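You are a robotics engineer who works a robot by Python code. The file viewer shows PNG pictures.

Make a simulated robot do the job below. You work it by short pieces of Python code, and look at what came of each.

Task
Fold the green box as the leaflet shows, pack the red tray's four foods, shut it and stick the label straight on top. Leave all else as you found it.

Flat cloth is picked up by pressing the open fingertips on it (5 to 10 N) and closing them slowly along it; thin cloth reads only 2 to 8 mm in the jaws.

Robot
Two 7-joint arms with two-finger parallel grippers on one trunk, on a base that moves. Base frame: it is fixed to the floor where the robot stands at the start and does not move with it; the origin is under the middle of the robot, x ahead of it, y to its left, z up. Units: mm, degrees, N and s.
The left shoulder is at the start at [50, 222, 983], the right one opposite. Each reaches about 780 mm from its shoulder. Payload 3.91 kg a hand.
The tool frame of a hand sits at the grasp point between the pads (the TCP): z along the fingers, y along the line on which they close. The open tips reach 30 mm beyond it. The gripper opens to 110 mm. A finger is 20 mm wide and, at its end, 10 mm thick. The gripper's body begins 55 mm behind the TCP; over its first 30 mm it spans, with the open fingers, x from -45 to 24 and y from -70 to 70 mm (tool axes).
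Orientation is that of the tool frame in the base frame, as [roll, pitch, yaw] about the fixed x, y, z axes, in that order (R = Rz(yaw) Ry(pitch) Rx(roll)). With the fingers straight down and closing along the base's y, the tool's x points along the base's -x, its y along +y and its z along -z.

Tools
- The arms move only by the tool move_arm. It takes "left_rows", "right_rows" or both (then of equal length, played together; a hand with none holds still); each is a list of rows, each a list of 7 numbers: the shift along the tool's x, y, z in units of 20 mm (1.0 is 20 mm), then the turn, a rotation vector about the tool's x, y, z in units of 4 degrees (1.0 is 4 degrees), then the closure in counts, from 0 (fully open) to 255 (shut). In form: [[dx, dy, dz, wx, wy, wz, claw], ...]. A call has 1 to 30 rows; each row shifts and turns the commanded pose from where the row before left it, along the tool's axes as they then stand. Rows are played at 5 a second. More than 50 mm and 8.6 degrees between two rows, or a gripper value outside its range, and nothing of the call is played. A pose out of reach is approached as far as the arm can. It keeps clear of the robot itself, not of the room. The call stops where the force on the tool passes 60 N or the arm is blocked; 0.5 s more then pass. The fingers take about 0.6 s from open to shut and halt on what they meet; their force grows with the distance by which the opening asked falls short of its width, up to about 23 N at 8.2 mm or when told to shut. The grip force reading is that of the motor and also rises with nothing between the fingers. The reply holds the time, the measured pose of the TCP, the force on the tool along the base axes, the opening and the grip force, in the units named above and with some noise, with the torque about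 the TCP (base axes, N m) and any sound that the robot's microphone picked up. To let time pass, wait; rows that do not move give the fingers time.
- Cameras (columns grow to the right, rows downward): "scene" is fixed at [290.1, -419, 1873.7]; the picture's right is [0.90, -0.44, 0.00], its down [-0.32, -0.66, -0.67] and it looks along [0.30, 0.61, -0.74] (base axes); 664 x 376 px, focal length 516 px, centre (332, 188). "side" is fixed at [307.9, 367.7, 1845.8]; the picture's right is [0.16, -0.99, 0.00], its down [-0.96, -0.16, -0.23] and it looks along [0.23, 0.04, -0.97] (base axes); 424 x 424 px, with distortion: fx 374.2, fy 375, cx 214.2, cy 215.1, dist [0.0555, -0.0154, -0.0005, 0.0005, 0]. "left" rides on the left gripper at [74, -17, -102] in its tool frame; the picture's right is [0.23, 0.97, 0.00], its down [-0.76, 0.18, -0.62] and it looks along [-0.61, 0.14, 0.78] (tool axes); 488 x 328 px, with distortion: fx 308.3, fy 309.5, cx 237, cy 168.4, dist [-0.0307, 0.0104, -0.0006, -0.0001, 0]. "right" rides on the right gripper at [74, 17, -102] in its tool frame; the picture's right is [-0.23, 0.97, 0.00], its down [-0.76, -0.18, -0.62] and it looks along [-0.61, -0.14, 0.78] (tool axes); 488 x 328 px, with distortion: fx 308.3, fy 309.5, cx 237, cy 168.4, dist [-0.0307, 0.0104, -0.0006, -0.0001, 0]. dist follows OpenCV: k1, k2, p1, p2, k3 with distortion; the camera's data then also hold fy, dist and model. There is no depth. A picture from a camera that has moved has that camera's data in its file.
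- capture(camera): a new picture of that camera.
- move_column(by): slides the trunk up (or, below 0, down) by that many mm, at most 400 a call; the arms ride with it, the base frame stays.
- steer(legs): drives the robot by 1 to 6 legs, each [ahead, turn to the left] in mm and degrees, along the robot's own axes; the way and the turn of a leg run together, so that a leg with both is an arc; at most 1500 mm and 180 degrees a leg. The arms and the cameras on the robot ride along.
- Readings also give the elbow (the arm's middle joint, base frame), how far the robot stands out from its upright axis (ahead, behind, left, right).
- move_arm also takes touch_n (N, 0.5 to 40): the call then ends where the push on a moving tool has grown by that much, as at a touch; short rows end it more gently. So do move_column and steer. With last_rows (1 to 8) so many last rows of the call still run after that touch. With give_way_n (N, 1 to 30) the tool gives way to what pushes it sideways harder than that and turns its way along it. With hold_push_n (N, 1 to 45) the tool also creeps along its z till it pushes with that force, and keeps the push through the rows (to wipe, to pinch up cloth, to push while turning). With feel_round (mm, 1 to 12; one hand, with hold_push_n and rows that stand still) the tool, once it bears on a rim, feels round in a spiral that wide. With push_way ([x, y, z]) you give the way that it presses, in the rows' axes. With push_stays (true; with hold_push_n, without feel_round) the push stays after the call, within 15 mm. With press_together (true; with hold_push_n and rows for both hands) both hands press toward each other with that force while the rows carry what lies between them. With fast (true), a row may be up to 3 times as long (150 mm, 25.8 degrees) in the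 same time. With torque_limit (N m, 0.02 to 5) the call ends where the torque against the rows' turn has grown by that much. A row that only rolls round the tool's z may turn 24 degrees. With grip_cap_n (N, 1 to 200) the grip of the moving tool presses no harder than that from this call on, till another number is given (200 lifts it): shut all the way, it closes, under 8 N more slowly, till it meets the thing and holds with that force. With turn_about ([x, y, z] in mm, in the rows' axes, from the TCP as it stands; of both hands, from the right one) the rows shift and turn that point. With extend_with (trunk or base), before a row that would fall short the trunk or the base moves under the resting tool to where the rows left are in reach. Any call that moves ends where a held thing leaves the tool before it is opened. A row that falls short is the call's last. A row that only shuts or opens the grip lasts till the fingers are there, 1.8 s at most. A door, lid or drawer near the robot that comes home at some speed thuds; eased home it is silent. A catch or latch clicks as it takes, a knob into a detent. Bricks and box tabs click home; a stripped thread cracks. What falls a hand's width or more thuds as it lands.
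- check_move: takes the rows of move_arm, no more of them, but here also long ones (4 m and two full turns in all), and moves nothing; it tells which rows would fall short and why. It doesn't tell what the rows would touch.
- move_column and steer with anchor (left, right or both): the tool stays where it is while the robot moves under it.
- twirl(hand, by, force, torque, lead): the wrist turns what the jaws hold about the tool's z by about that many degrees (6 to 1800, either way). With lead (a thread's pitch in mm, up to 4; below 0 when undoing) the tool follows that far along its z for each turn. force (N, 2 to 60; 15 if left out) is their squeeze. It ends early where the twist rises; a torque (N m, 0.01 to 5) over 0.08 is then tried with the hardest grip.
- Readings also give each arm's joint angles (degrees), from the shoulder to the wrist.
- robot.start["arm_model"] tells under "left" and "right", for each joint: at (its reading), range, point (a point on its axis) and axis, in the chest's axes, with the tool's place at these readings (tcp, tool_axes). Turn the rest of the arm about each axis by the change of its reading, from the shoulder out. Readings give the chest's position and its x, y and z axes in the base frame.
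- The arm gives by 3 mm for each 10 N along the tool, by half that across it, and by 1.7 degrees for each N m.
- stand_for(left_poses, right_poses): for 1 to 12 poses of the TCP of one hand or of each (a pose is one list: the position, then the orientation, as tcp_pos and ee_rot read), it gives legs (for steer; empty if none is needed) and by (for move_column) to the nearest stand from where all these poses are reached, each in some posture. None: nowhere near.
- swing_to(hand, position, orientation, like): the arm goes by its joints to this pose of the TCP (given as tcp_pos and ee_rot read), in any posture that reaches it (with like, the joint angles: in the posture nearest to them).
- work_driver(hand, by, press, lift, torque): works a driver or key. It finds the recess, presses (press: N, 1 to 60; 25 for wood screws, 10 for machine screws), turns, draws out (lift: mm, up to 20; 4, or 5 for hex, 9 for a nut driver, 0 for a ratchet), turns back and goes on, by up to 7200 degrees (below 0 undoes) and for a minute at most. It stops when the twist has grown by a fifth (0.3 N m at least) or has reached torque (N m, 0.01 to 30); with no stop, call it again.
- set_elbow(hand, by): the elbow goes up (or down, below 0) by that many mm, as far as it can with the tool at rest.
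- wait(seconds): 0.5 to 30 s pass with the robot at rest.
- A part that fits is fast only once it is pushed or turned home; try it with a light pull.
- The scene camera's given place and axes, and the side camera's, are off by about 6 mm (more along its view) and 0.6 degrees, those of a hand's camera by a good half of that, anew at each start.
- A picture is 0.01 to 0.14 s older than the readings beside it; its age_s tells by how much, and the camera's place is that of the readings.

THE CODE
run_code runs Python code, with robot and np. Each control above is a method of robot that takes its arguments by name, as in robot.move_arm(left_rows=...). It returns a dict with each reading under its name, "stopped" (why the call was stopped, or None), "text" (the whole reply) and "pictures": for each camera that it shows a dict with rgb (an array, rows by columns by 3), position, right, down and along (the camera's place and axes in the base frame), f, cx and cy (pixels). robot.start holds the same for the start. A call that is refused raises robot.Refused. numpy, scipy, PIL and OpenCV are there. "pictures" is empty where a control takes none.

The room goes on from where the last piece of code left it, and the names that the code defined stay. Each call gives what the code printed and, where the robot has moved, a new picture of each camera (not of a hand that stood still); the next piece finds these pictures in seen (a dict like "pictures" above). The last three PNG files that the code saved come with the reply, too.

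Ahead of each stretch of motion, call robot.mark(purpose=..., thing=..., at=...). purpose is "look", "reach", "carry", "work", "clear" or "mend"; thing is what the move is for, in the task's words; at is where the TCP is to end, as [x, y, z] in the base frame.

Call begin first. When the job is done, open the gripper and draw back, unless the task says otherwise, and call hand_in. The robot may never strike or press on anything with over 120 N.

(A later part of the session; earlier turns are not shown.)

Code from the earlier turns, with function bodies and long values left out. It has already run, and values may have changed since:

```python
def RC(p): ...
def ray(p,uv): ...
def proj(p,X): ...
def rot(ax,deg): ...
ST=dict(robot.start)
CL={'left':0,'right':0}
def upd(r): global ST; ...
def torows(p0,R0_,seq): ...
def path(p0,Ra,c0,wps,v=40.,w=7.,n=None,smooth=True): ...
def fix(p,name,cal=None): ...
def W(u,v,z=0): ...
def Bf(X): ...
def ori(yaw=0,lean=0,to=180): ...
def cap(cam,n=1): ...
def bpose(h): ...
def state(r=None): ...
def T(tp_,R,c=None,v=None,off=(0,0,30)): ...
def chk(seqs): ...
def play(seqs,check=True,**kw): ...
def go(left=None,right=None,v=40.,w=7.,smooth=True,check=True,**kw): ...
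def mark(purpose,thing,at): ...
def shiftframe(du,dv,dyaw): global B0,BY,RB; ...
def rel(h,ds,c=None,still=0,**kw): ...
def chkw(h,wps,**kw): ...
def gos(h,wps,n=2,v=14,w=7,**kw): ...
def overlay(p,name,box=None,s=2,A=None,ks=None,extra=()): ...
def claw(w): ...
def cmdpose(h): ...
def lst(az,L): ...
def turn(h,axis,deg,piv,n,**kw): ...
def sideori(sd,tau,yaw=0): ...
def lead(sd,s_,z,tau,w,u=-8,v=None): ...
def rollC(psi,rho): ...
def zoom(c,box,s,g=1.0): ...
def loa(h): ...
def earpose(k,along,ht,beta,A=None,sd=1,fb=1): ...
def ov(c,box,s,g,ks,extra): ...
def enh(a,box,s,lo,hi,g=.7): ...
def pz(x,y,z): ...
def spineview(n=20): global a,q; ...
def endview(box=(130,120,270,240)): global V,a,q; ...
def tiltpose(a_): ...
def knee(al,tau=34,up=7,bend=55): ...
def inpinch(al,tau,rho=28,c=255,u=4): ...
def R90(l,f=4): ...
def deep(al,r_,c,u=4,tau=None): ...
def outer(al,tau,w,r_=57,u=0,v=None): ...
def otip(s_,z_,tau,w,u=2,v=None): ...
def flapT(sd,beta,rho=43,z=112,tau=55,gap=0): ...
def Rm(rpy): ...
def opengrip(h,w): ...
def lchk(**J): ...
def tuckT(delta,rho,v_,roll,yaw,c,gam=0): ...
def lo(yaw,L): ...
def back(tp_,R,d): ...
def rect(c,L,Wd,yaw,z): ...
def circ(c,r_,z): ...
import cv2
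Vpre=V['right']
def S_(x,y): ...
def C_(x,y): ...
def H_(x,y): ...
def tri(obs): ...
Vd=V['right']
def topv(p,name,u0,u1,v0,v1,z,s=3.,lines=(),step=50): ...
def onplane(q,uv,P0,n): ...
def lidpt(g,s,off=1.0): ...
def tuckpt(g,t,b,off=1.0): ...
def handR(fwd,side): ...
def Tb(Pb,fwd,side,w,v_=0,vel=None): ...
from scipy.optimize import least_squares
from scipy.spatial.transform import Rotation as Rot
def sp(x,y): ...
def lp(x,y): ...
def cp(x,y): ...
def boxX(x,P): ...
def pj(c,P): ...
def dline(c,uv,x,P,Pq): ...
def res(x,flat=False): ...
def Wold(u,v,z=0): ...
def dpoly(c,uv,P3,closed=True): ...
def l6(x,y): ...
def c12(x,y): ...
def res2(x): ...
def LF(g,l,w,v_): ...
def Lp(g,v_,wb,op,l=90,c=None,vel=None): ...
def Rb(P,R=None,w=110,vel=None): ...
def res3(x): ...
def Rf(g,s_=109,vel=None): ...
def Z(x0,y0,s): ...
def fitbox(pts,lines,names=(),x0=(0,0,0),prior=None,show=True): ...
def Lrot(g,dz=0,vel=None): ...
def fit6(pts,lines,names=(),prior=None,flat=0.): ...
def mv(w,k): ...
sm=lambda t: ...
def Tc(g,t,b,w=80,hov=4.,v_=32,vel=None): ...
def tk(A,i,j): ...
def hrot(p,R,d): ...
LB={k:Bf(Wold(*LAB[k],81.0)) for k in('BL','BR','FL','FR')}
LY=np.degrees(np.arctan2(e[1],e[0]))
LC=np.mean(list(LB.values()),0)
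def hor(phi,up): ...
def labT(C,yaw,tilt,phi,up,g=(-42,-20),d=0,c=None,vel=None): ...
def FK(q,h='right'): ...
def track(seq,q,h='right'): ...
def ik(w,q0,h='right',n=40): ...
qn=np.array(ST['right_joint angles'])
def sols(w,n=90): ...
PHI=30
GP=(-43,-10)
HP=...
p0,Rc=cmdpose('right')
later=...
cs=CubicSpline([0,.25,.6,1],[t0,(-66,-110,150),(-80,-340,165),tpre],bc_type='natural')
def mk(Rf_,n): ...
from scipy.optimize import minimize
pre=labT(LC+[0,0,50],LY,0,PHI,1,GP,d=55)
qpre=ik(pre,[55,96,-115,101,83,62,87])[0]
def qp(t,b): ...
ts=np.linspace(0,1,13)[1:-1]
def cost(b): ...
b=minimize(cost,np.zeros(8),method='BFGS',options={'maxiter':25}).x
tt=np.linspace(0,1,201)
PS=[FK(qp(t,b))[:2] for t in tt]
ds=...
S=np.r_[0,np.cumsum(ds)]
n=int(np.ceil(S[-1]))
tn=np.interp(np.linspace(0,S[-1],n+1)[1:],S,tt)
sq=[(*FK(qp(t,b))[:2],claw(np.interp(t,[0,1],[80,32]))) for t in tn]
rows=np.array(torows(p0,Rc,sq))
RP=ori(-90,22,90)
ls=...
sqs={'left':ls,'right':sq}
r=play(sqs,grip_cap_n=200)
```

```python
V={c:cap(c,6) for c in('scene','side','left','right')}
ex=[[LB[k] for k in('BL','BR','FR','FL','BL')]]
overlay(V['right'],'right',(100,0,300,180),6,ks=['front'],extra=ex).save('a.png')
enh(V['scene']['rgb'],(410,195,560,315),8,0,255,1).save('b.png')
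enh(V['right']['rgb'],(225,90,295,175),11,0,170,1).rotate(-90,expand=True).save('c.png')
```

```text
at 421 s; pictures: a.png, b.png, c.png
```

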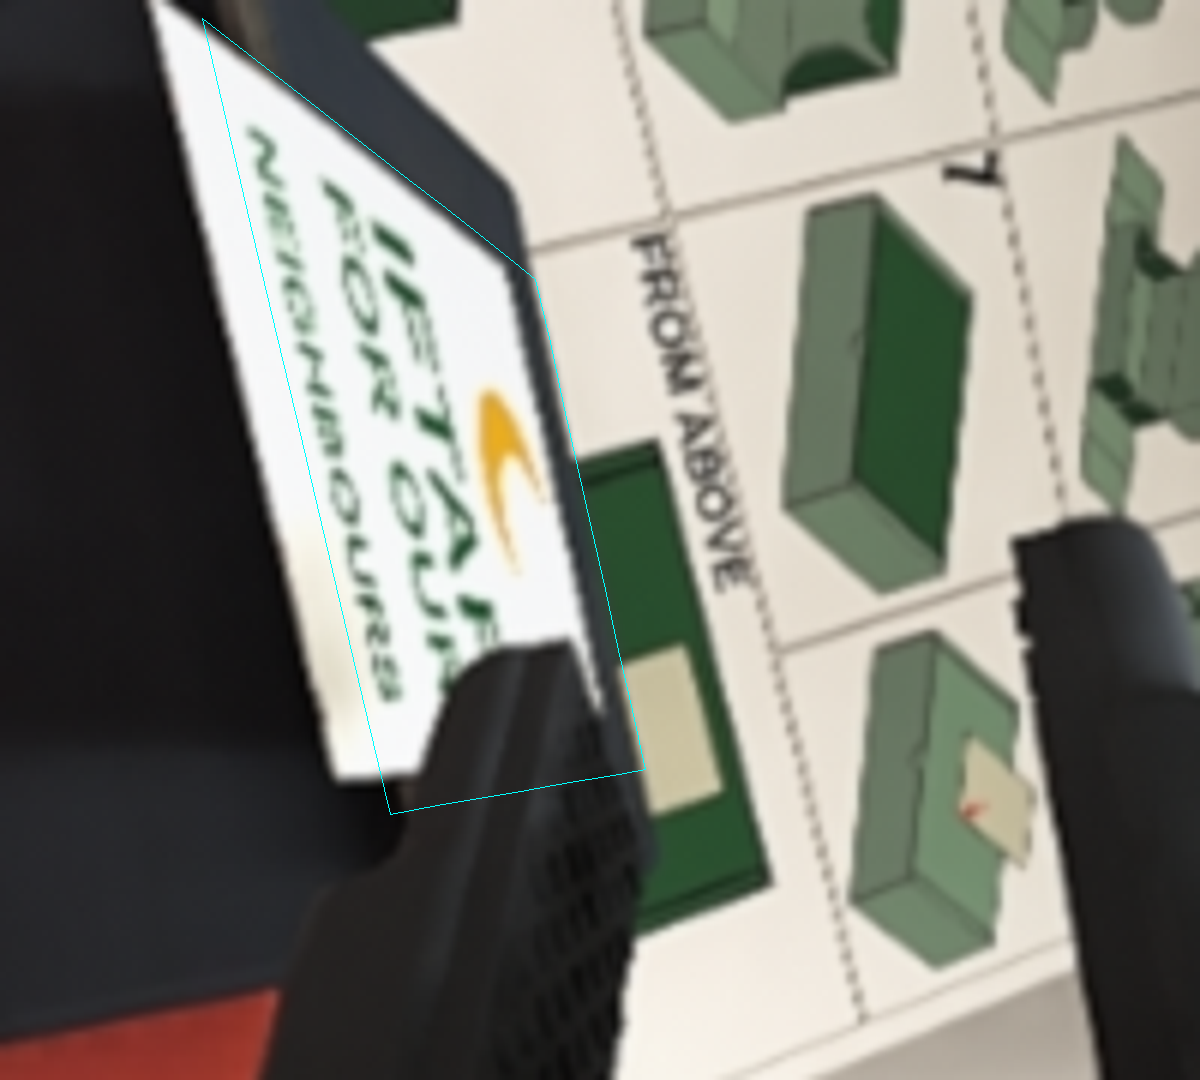

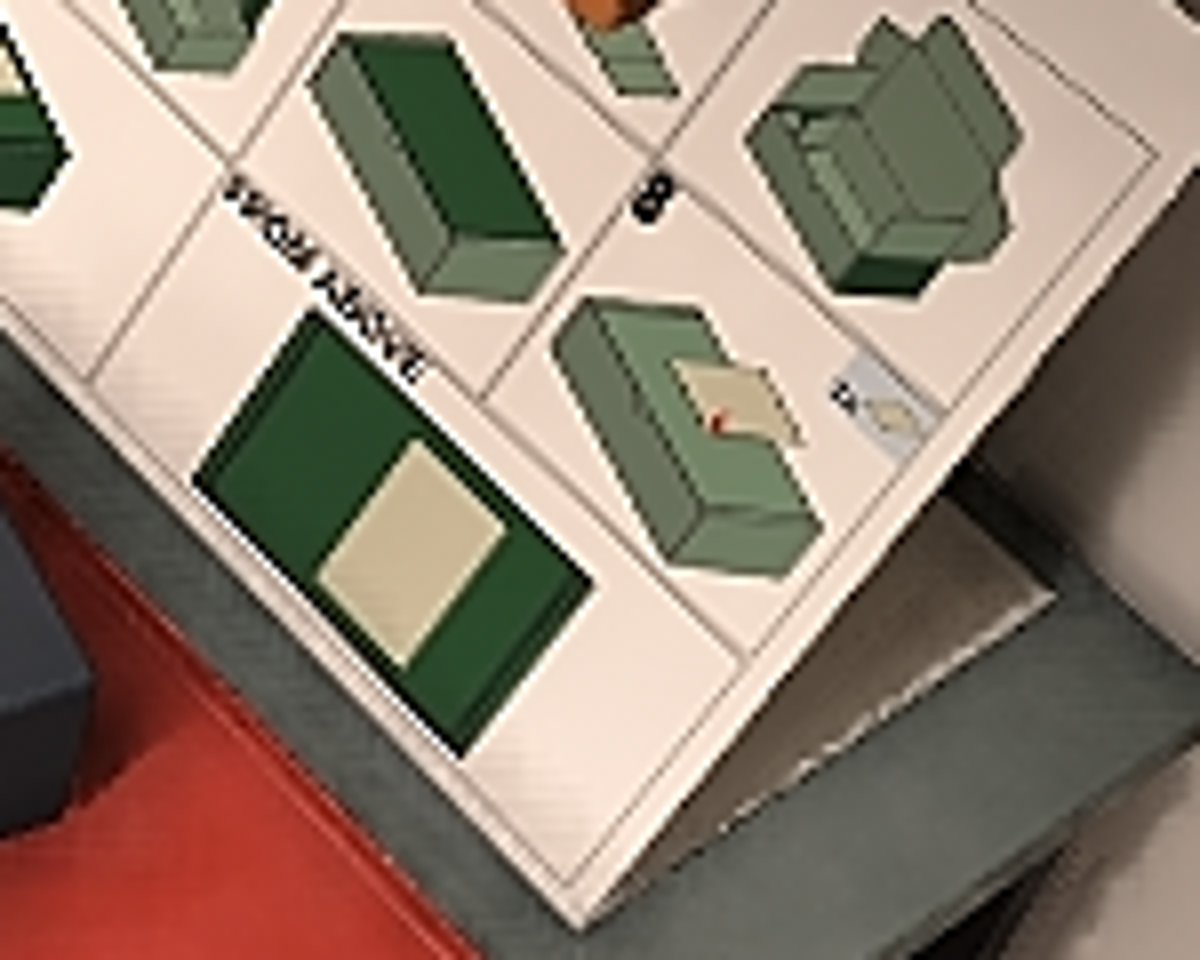

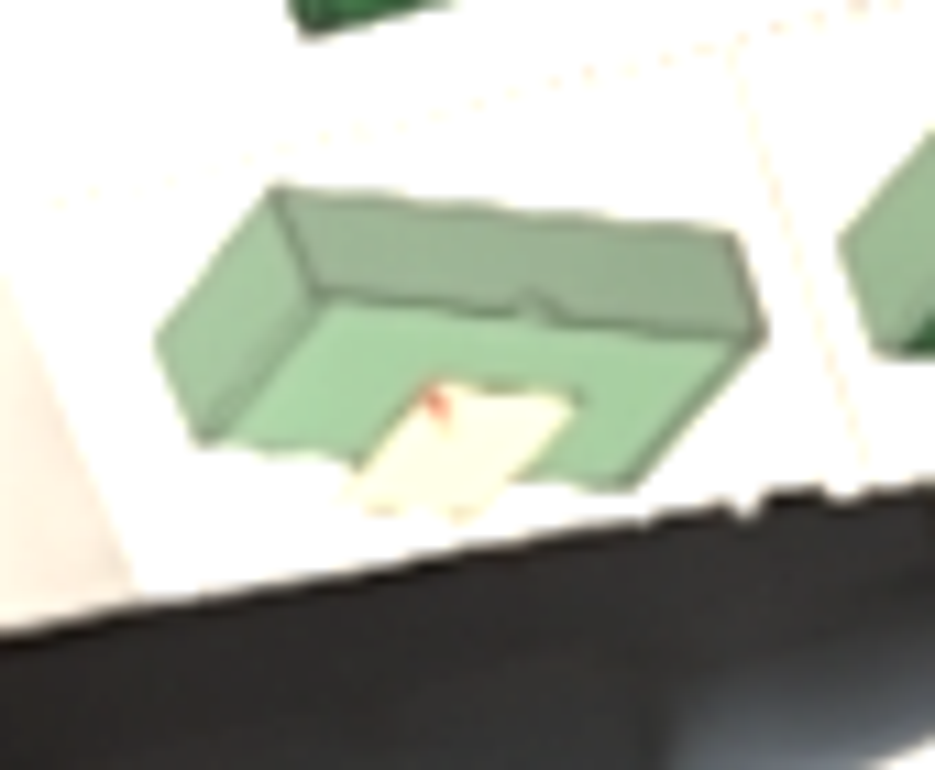

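```python
q1=fix(V['right'],'right');q2=fix(Vd,'right');q3=fix(Vpre,'right');a6=Z(100,0,6);a35=Z(0,0,3.5)
obs={'FL':[(q1,a6(150,-3)),(q2,a35(165,35))],'BL':[(q1,a6(505,262)),(q2,a35(153,716)),(q3,H_(903,538))],'FR':[(q1,a6(335,782))],'BR':[(q3,H_(652,380))]}
for k in('FL','BL'): print(k,*tri(obs[k]),LB[k])
LOC={'BL':(57.2,38.3),'BR':(57.2,-38.3),'FL':(-57.2,38.3),'FR':(-57.2,-38.3)}
def resl(x):
    R=rot([0,0,1],x[3])@rot([0,1,0],x[4]);r=[]
    for k,o in obs.items():
        X=W(*(x[:3]+R@[LOC[k][0]*x[5],LOC[k][1]*x[5],0]))
        for q,uv in o: r+=list(proj(q,X[None])[0]-uv)
    return np.r_[r,(x[5]-1)*100,x[4]]
s=least_squares(resl,[*LC,LY,0,1]);print(s.x.round(2),s.fun.round(1),LC,LY)
enh(V['left']['rgb'],(20,0,320,200),4,0,130,.8).save('a.png')
enh(V['side']['rgb'],(90,155,210,235),10,0,150,.7).save('b.png')
```

```text
FL [ -49.7 -440.4   77. ] [0.2, 0.2] [ -49.  -443.1   81. ]
BL [  61.6 -469.4   78.1] [1.5, 1.1, 0.8] [  61.6 -472.    81. ]
[  -3.9 -492.3   77.6  -14.9   -0.8    1. ] [ 0.2  0.5  0.8  0.2  1.9  1.2  1.1 -0.1  0.4 -1.   0.9  1.2  0.4 -0.3  0.3 -0.8] [  -3.7 -495.1   81. ] -14.62609761108212
at 421 s; pictures: a.png, b.png
```

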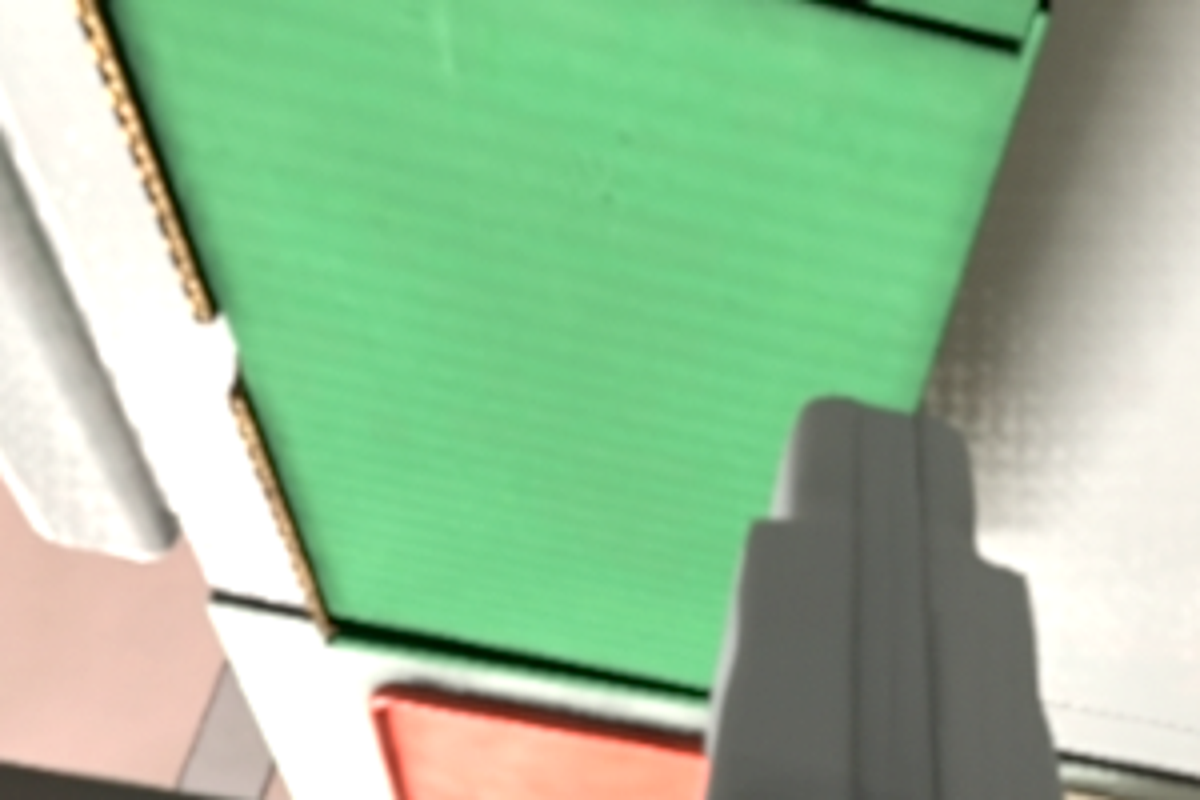

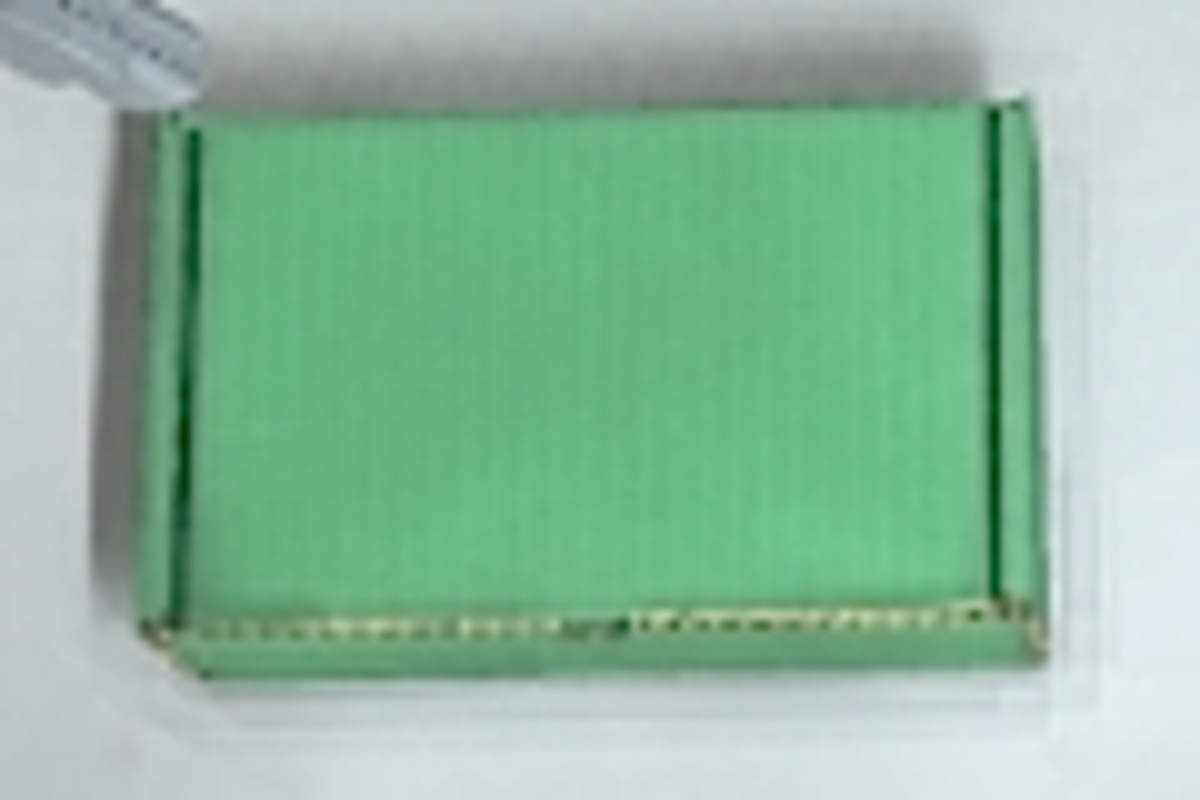

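```python
LC=np.array([-3.9,-492.3,77.3]);LY=-14.9
wps=[labT(LC+[0,0,6],LY,0,PHI,1,GP,d=42,c=claw(26),vel=22),labT(LC,LY,0,PHI,1,GP,d=26,c=claw(24),vel=12),labT(LC,LY,0,PHI,1,GP,c=claw(24),vel=10)]
print(chkw('right',wps))
mark('reach','label',wps[-1][0])
r=go(right=wps);state(r);print(Bf(ST['right_elbow']),wps[-1][0]+30*wps[-1][1][:,2])
V['right']=cap('right',4)
ex=[[LC+rot([0,0,1],LY)@[*LOC[k],0] for k in('BL','BR','FR','FL','BL')]]
overlay(V['right'],'right',(130,0,340,240),4.5,ks=['front'],extra=ex).save('a.png')
```

```text
(7, 'every row is in reach')
t=423.0 right joints allow a turn about the tool's z of: [80.0, -250.0]
 left tip=[ 53.2  95.6 136.1] z=[0.0, -0.38, -0.93] y=[1.0, 0.0, -0.0] F=[-0.4  0.5  0.3] w=0.1 g=17.9 q=[77, 18, -59, 54, 84, -95, -65]
 right tip=[ -48.3 -490.8   76.8] z=[0.97, 0.26, -0.0] y=[-0.0, 0.01, 1.0] F=[0.2 0.5 0.4] w=23.9 g=0.0 q=[85, 98, -144, 102, 81, 58, 84]
[-404.4 -591.1  323. ] [ -48.  -490.9   77.3]
at 423 s; pictures: scene, right, side, a.png
```

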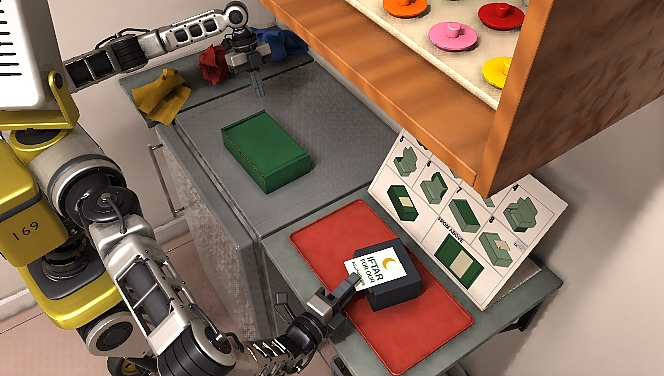

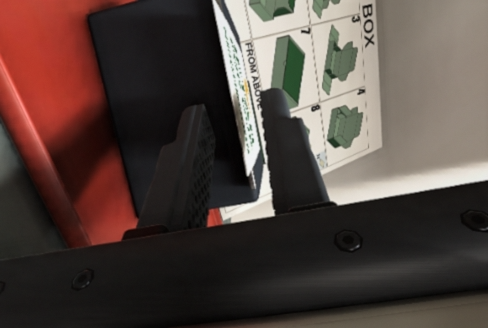

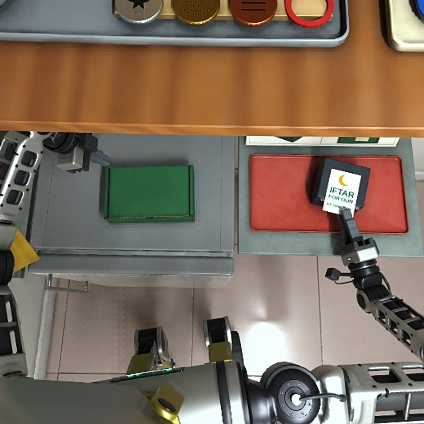

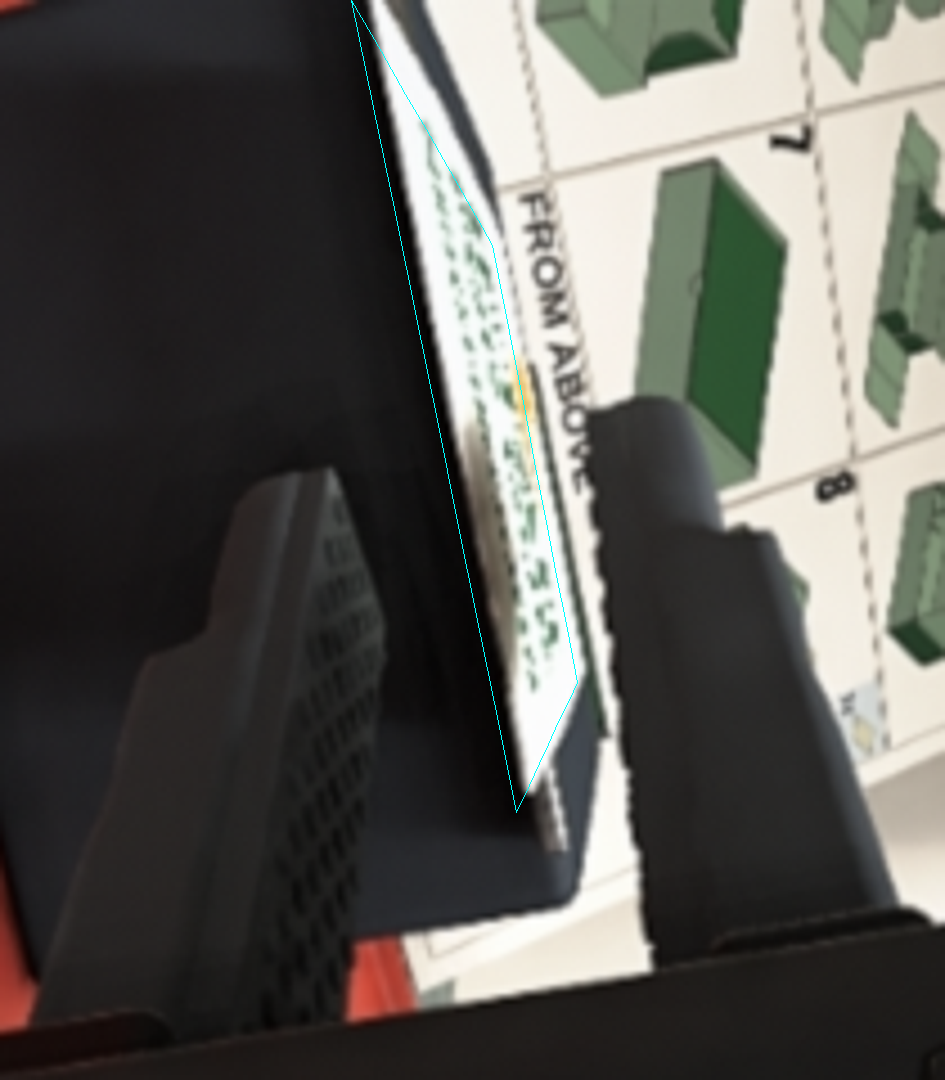

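```python
CL['right']=255
r=upd(robot.move_arm(right_rows=[[0,0.8/20,0,0,0,0,claw(10)],[0,0,0,0,0,0,255],[0,0,0,0,0,0,255],[0,0,0,0,0,0,255]],grip_cap_n=200));state(r)
VG={c:cap(c,6) for c in('side','scene','right')}
enh(VG['side']['rgb'],(300,150,390,245),10,0,255,.8).save('a.png')
enh(VG['right']['rgb'],(150,0,340,240),4.5,0,255,.7).save('b.png')
```

```text
t=424.5 right joints allow a turn about the tool's z of: [80.0, -250.0]
 left tip=[ 53.2  95.8 136.2] z=[0.0, -0.38, -0.93] y=[1.0, 0.0, 0.0] F=[ 0.1 -0.  -0.3] w=0.1 g=17.7 q=[77, 18, -59, 54, 84, -95, -65]
 right tip=[ -47.5 -489.9   78.5] z=[0.97, 0.26, 0.0] y=[-0.01, 0.01, 1.0] F=[ 0.1 -0.2  2.1] w=0.4 g=23.3 q=[85, 98, -144, 103, 80, 58, 84]
at 425 s; pictures: scene, right, side, a.png, b.png
```

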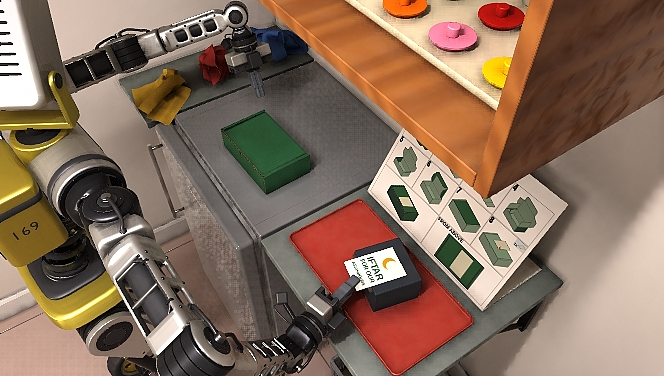

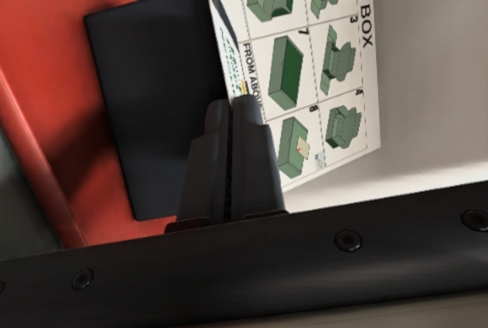

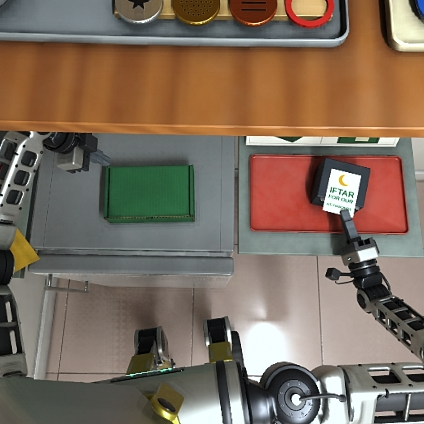

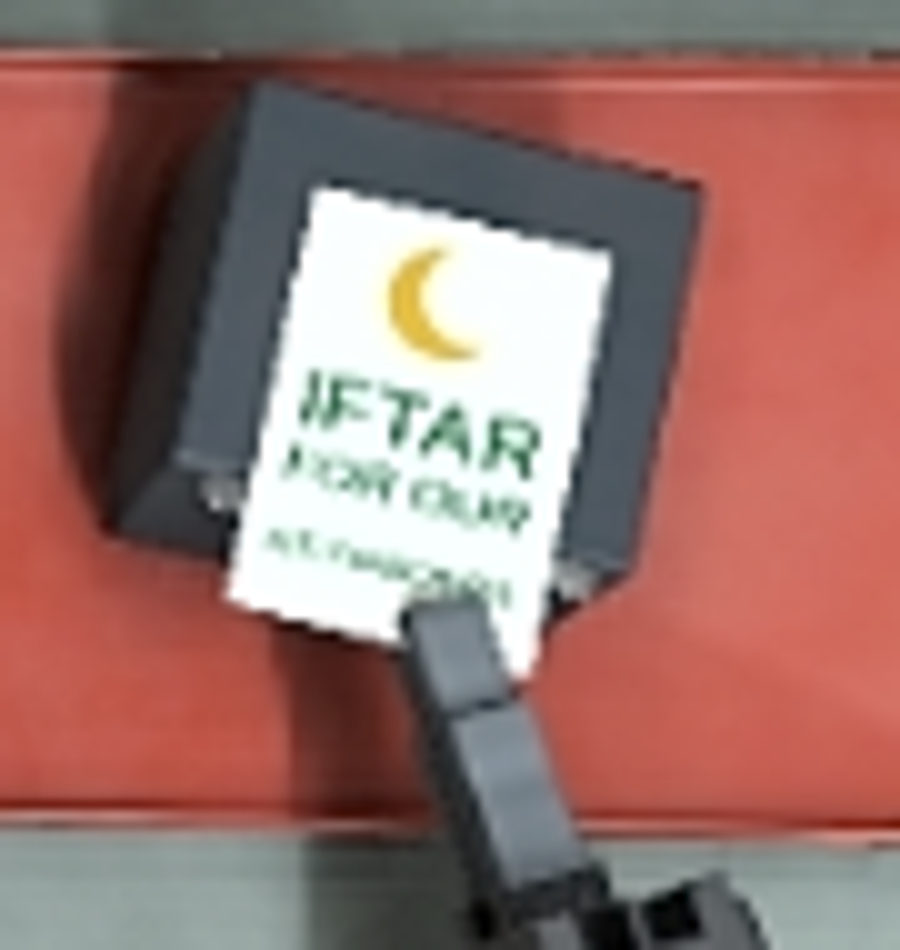

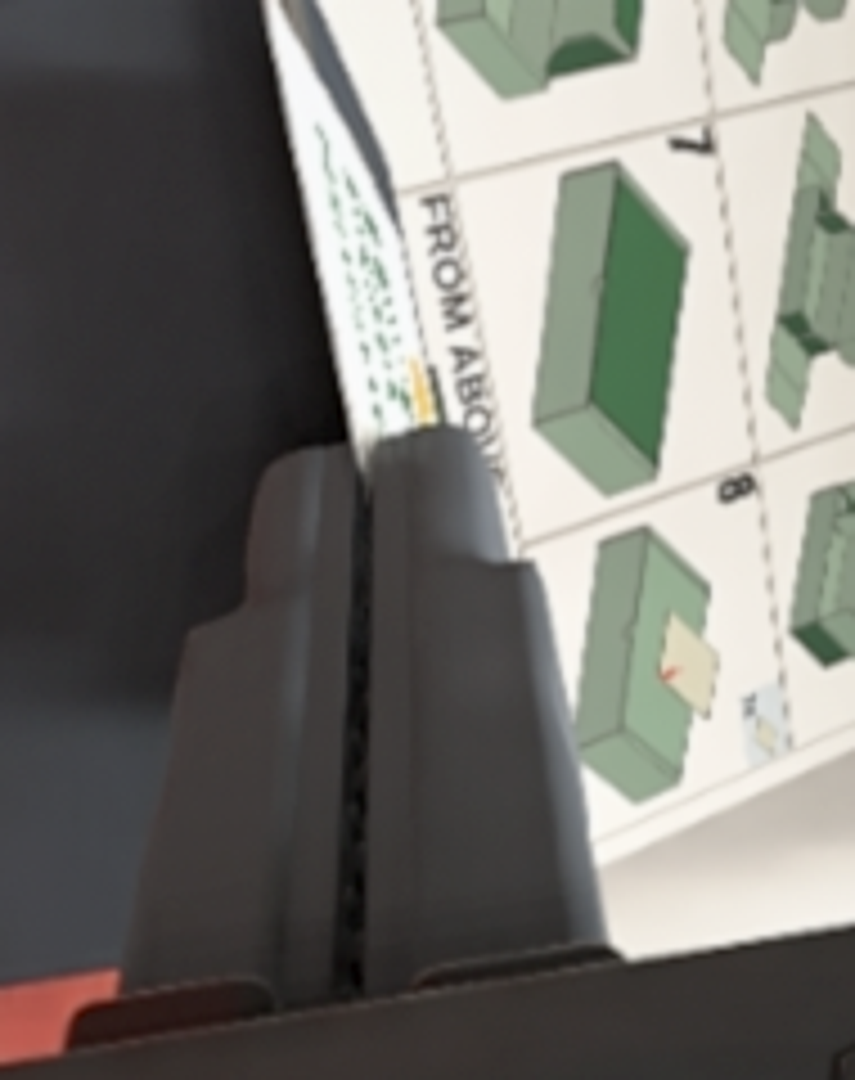

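```python
ph,Rh=bpose('right');LH_p=Rh.T@(LC+[0,0,1.3]-ph);LH_R=Rh.T@rot([0,0,1],LY)
e=np.array([np.cos(np.radians(LY)),np.sin(np.radians(LY)),0])
mark('carry','label',ph-e*22+[0,0,32])
r=rel('right',[-e*2+[0,0,3],-e*3+[0,0,4],-e*4+[0,0,5],-e*4+[0,0,6],-e*4+[0,0,7],-e*5+[0,0,7]],touch_n=12);state(r)
V={c:cap(c,4) for c in('side','scene','right')}
enh(V['scene']['rgb'],(300,215,440,335),8,0,255,.8).save('a.png')
enh(V['right']['rgb'],(100,0,340,240),4,0,255,.7).save('b.png')
```

```text
t=426.5 right joints allow a turn about the tool's z of: [90.0, -330.0]
 left tip=[ 53.2  95.7 135.9] z=[0.0, -0.38, -0.93] y=[1.0, 0.0, 0.0] F=[ 1.1 -0.1 -0.5] w=0.1 g=18.3 q=[77, 18, -60, 54, 85, -94, -65]
 right tip=[ -69.7 -483.5  110.7] z=[0.97, 0.26, -0.0] y=[-0.0, 0.01, 1.0] F=[-1.   0.3 -0.1] w=0.4 g=23.5 q=[70, 106, -127, 112, 79, 54, 83]
at 427 s; pictures: scene, right, side, a.png, b.png
```

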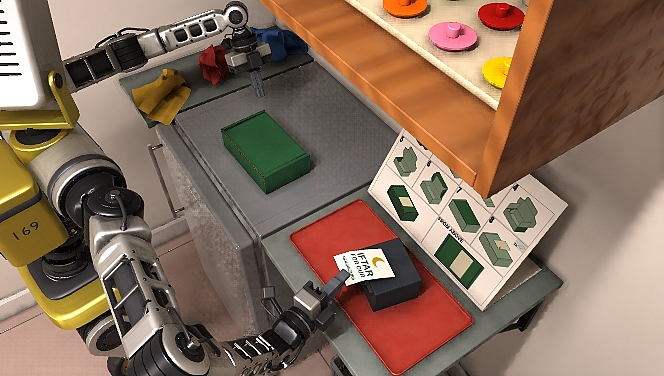

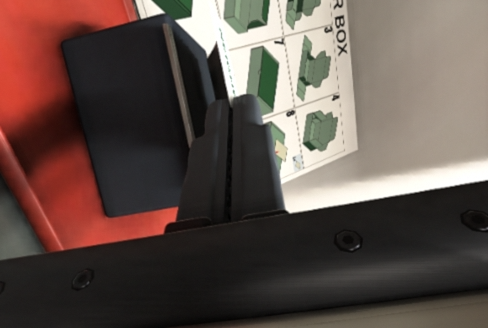

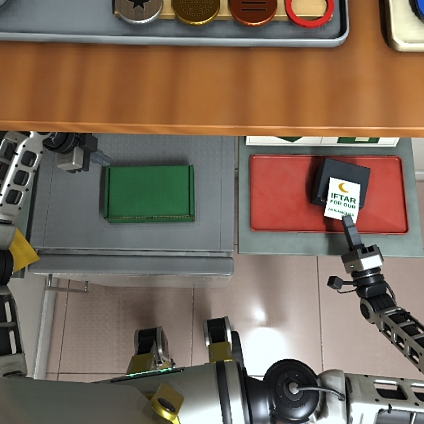

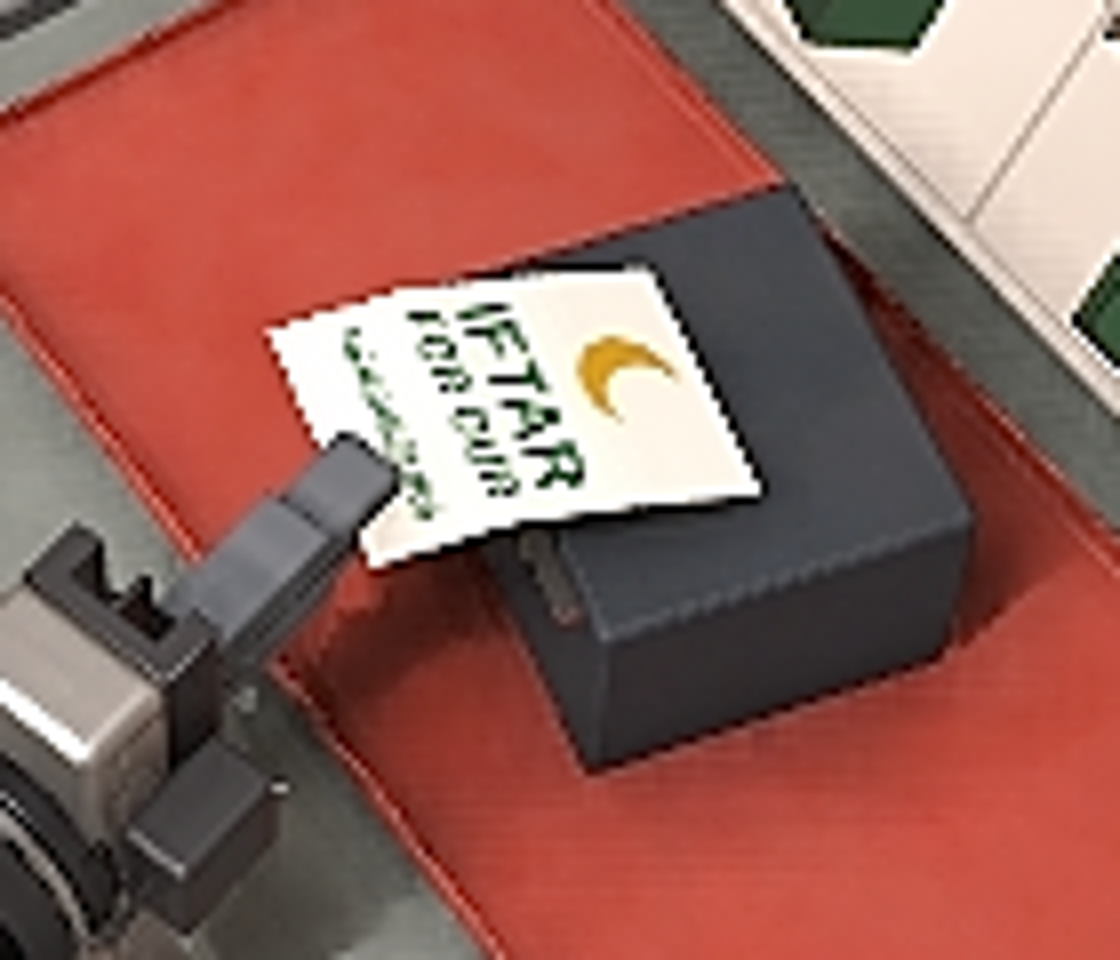

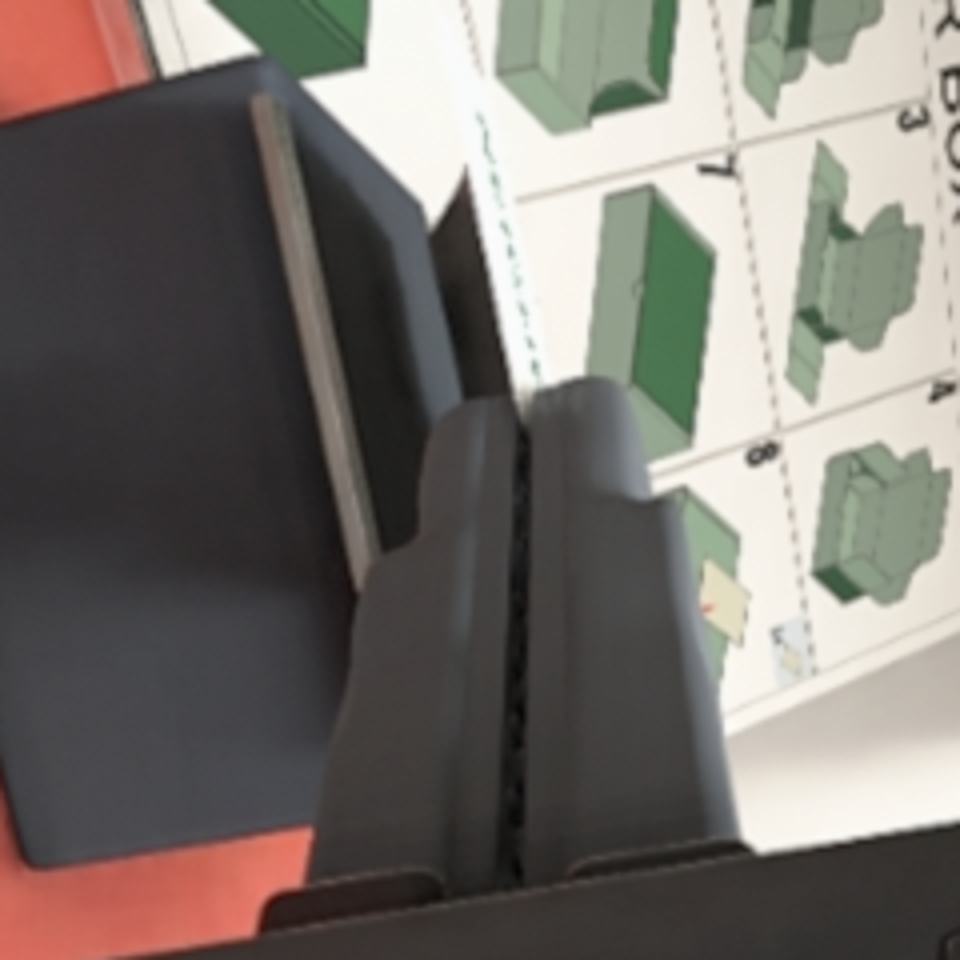

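```python
enh(V['side']['rgb'],(300,150,390,245),10,0,255,1).save('a.png')
def labcorners(p,name,box,thr=185):
    a=p['rgb'][box[1]:box[3],box[0]:box[2]];s=8
    g=cv2.resize(a.min(2),None,fx=s,fy=s,interpolation=cv2.INTER_CUBIC);m=(g>thr).astype(np.uint8)
    m=cv2.morphologyEx(m,cv2.MORPH_CLOSE,np.ones((25,25),np.uint8));c=max(cv2.findContours(m,cv2.RETR_EXTERNAL,cv2.CHAIN_APPROX_NONE)[0],key=cv2.contourArea)[:,0]
    return (c+.5)/s-.5+box[:2]
c=labcorners(V['side'],'side',(315,165,370,228),150);h=cv2.approxPolyDP(cv2.convexHull(c.astype(np.float32)),2.0,True)[:,0];print(h)
```

```text
[[329.7 176.8]
 [359.6 184.2]
 [355.1 222.7]
 [323.8 215.2]]
at 427 s; pictures: a.png
```

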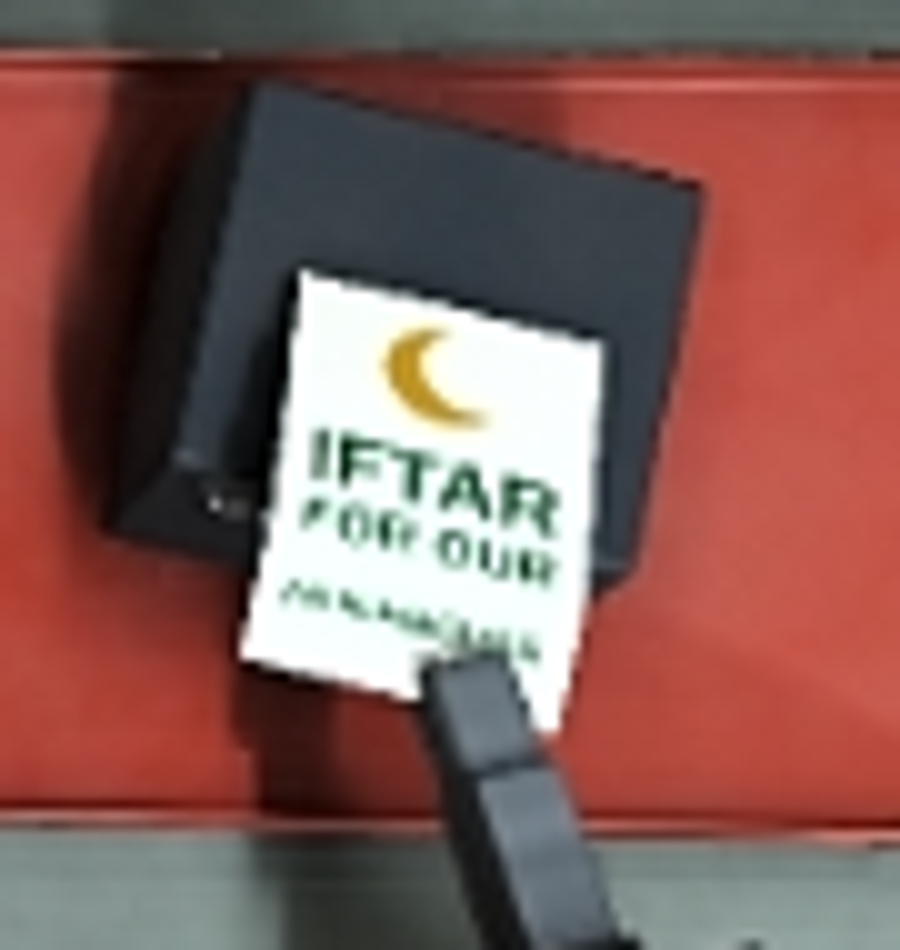

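```python
Q={c:fix(V[c],c) for c in V};s10=Z(300,150,10);c8=Z(300,215,8)
ph,Rh=bpose('right');Cn=ph+Rh@LH_p;Rn=Rh@LH_R
for k,a_,b_ in[('BL',(300,266),(650,265)),('BR',(607,346),(763,495)),('FL',(238,657),(264,330)),('FR',(556,735),(372,571))]:
    X,e_=tri([(Q['side'],s10(*a_)),(Q['scene'],c8(*b_))]);X=X+[0,2.8,-2.4];print(k,X.round(1),e_,'label frame',(Rn.T@(X-Cn)).round(1))
V['left']=cap('left',6);V['side']=cap('side',8);V['scene']=cap('scene',6);Q={c:fix(V[c],c) for c in V}
l4=Z(20,0,4);s10=Z(90,155,10)
ZW=64.5
FT=[(-70,112,ZW),(-70,-112,ZW)];BK=[(69.3,112,ZW),(69.3,-112,ZW)]
pts=[('left',l4(330,637),(-70,-107,ZW),.5),('left',l4(207,320),(-70,10.5,ZW),.5),('left',l4(236,388),(-70,-10.5,ZW),.5),('side',s10(140,630),(-70,114.2,ZW),1),('side',s10(1047,662),(-71,-114.2,-1),1),('side',s10(203,680),(-71,114.2,-1),1),('side',s10(165,110),(70,114.2,ZW),1),('side',s10(1028,97),(70,-114.2,ZW),1)]
lines=[('left',l4(88,5),FT,.5),('left',l4(1035,50),BK,.5),('left',l4(922,400),BK,.5),('left',l4(820,3),[(-70,105,ZW),(70,105,ZW)],.3),('left',l4(1015,48),[(-70,105,ZW),(70,105,ZW)],.3),('left',l4(700,698),[(-70,-106.5,66.5),(70,-106.5,66.5)],.3),
 ('side',s10(300,630),FT,1),('side',s10(900,614),FT,1),('side',s10(600,108),BK,1)]
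x=fit6(pts,lines,(),None,1.)
xs=fit6([p for p in pts if p[0]=='side'],[l for l in lines if l[0]=='side'],(),None,10.)
xl=fit6([p for p in pts if p[0]=='left'],[l for l in lines if l[0]=='left'],(),None,10.)
```

```text
BL [  36.8 -462.4   87.4] [0.4, 0.4] label frame [ 54.9  39.2 -22.9]
BR [  15.2 -537.5   88.8] [0.3, 0.3] label frame [ 53.5 -39.  -21.6]
FL [ -71.6 -433.7  112.1] [0.4, 0.4] label frame [-57.4  38.7   1.2]
FR [ -90.3 -508.8  111.4] [0.3, 0.3] label frame [-56.  -38.6   0.5]
[ 3.9  1.5  0.4  1.5 -0.3  0. ] rms 0.52 [-0.3 -1.3  0.3  0.6  0.1  1.   0.3  0.  -0.3  0.7  0.9  0.5  0.1  0.4 -0.1  0.3 -0.3  0.7  0.2  0.7  0.7  0.2  0.3 -0.2 -0.2  0.4 -0.5  0. ]
[ 4.5  2.1  0.   1.5 -0.   0. ] rms 0.33 [ 0.1 -0.3 -0.4  0.5  0.8  0.3 -0.   0.3 -0.4  0.1  0.6  0.2  0.   0.  -0.   0. ]
[ 3.2  0.8 -0.   1.3 -0.  -0. ] rms 0.57 [-0.6 -1.3  0.2  0.8 -0.   1.1 -0.4  0.5 -0.1  0.5  0.4  0.2 -0.  -0.1 -0. ]
at 427 s; pictures: none, as the robot has not moved
```

```python
shiftframe(3.7,1.2,1.4)
qp_=fix(Vpre,'right');b7=Z(190,100,7)
def und(uv):
    d=np.array(ray(qp_,uv)).ravel()[-3:];c=RC(qp_)@d;return c[:2]/c[2]
src=np.array([und(b7(*x)) for x in[(165,135),(930,248),(890,728),(117,682)]],np.float32);dst=np.array([(-71,-114.5),(-71,114.5),(71,114.5),(71,-114.5)],np.float32)
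Hm=cv2.getPerspectiveTransform(src,dst);lc=cv2.perspectiveTransform(np.array([[und(b7(*x)) for x in[(370,213),(626,250),(595,667),(332,645)]]],np.float32),Hm)[0];print(lc,lc.mean(0))
def LT(C,yaw=0,c=255,vel=None):
    R=rot([0,0,1],yaw)@LH_R.T;w=(np.array(C,float)-R@LH_p,R,c);return w if vel is None else w+(vel,)
ph,Rh=bpose('right');Cn=ph+Rh@LH_p;yn=np.degrees(np.arctan2((Rh@LH_R)[1,0],(Rh@LH_R)[0,0]));print(Cn,yn,(Rh@LH_R).round(3))
VT_=-18.
wps=[LT(Cn+[-4,25,14],yn),LT((-15,-280,135),yn/2),LT((0,-90,122),-1),LT((3.3,VT_,101),0,vel=22)]
print(chkw('right',wps,v=36))
```

```text
[[-58.3 -57.7]
 [-57.9  17.4]
 [ 58.8  18.7]
 [ 57.7 -57.9]] [  0.1 -19.9]
[ -41.8 -486.3  110.6] -16.40305103688281 [[ 1.   0.3  0. ]
 [-0.3  1.  -0. ]
 [-0.  -0.   1. ]]
(15, 'every row is in reach')
at 427 s; pictures: scene, side
```

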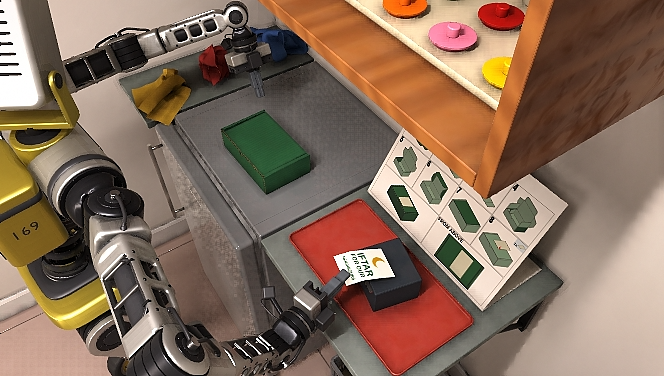

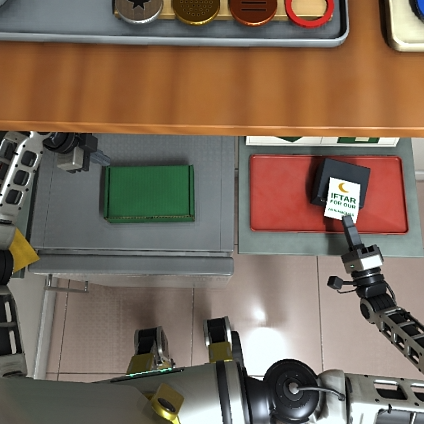

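```python
VT_=-19.3
wps=[LT(Cn+[-4,25,14],yn),LT((-15,-280,135),yn/2),LT((0,-90,124),-1,vel=30),LT((3.3,VT_,104),0,vel=18)]
mark('carry','label',LT((3.3,VT_,82))[0])
r=gos('right',wps,n=1,v=36);state(r);print(Bf(ST['right_elbow']))
V={c:cap(c,6) for c in('side','scene','left','right')}
TG=rect((0.3,VT_),76.6,114.4,0,64.5)
ph,Rh=bpose('right');Cn=ph+Rh@LH_p;Rn=Rh@LH_R;print(Cn,np.degrees(np.arctan2(Rn[1,0],Rn[0,0])))
HL=[Cn+Rn@x for x in[(-57.2,38.3,0),(-30,38.3,-1),(10,38.3,-9),(54.2,38.3,-22.3),(54.2,-38.3,-22.3),(10,-38.3,-9),(-30,-38.3,-1),(-57.2,-38.3,0),(-57.2,38.3,0)]]
overlay(V['left'],'left',(0,0,320,240),3.8,ks=['front'],extra=[HL]).save('a.png')
overlay(V['side'],'side',(90,150,220,250),9,ks=['front'],extra=[HL]).save('b.png')
overlay(V['right'],'right',(80,0,340,240),4,ks=['front'],extra=[HL]).save('c.png')
```

```text
t=430.3 right joints allow a turn about the tool's z of: [240.0, -220.0]
 left tip=[ 51.8  93.2 136.1] z=[-0.01, -0.38, -0.93] y=[1.0, -0.02, 0.0] F=[-0.2  0.   0.1] w=0.1 g=18.6 q=[77, 18, -60, 54, 85, -94, -65]
 right tip=[-40.9 -29.1 103.4] z=[0.87, 0.5, 0.01] y=[-0.01, 0.0, 1.0] F=[0.5 0.8 0.2] w=0.4 g=22.7 q=[62, 34, -112, 117, 134, 74, 20]
[-187.4 -403.1  207.2]
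[  1.9 -20.2 103.7] 0.002446574827680324
at 430 s; pictures: scene, right, side, a.png, b.png, c.png
```

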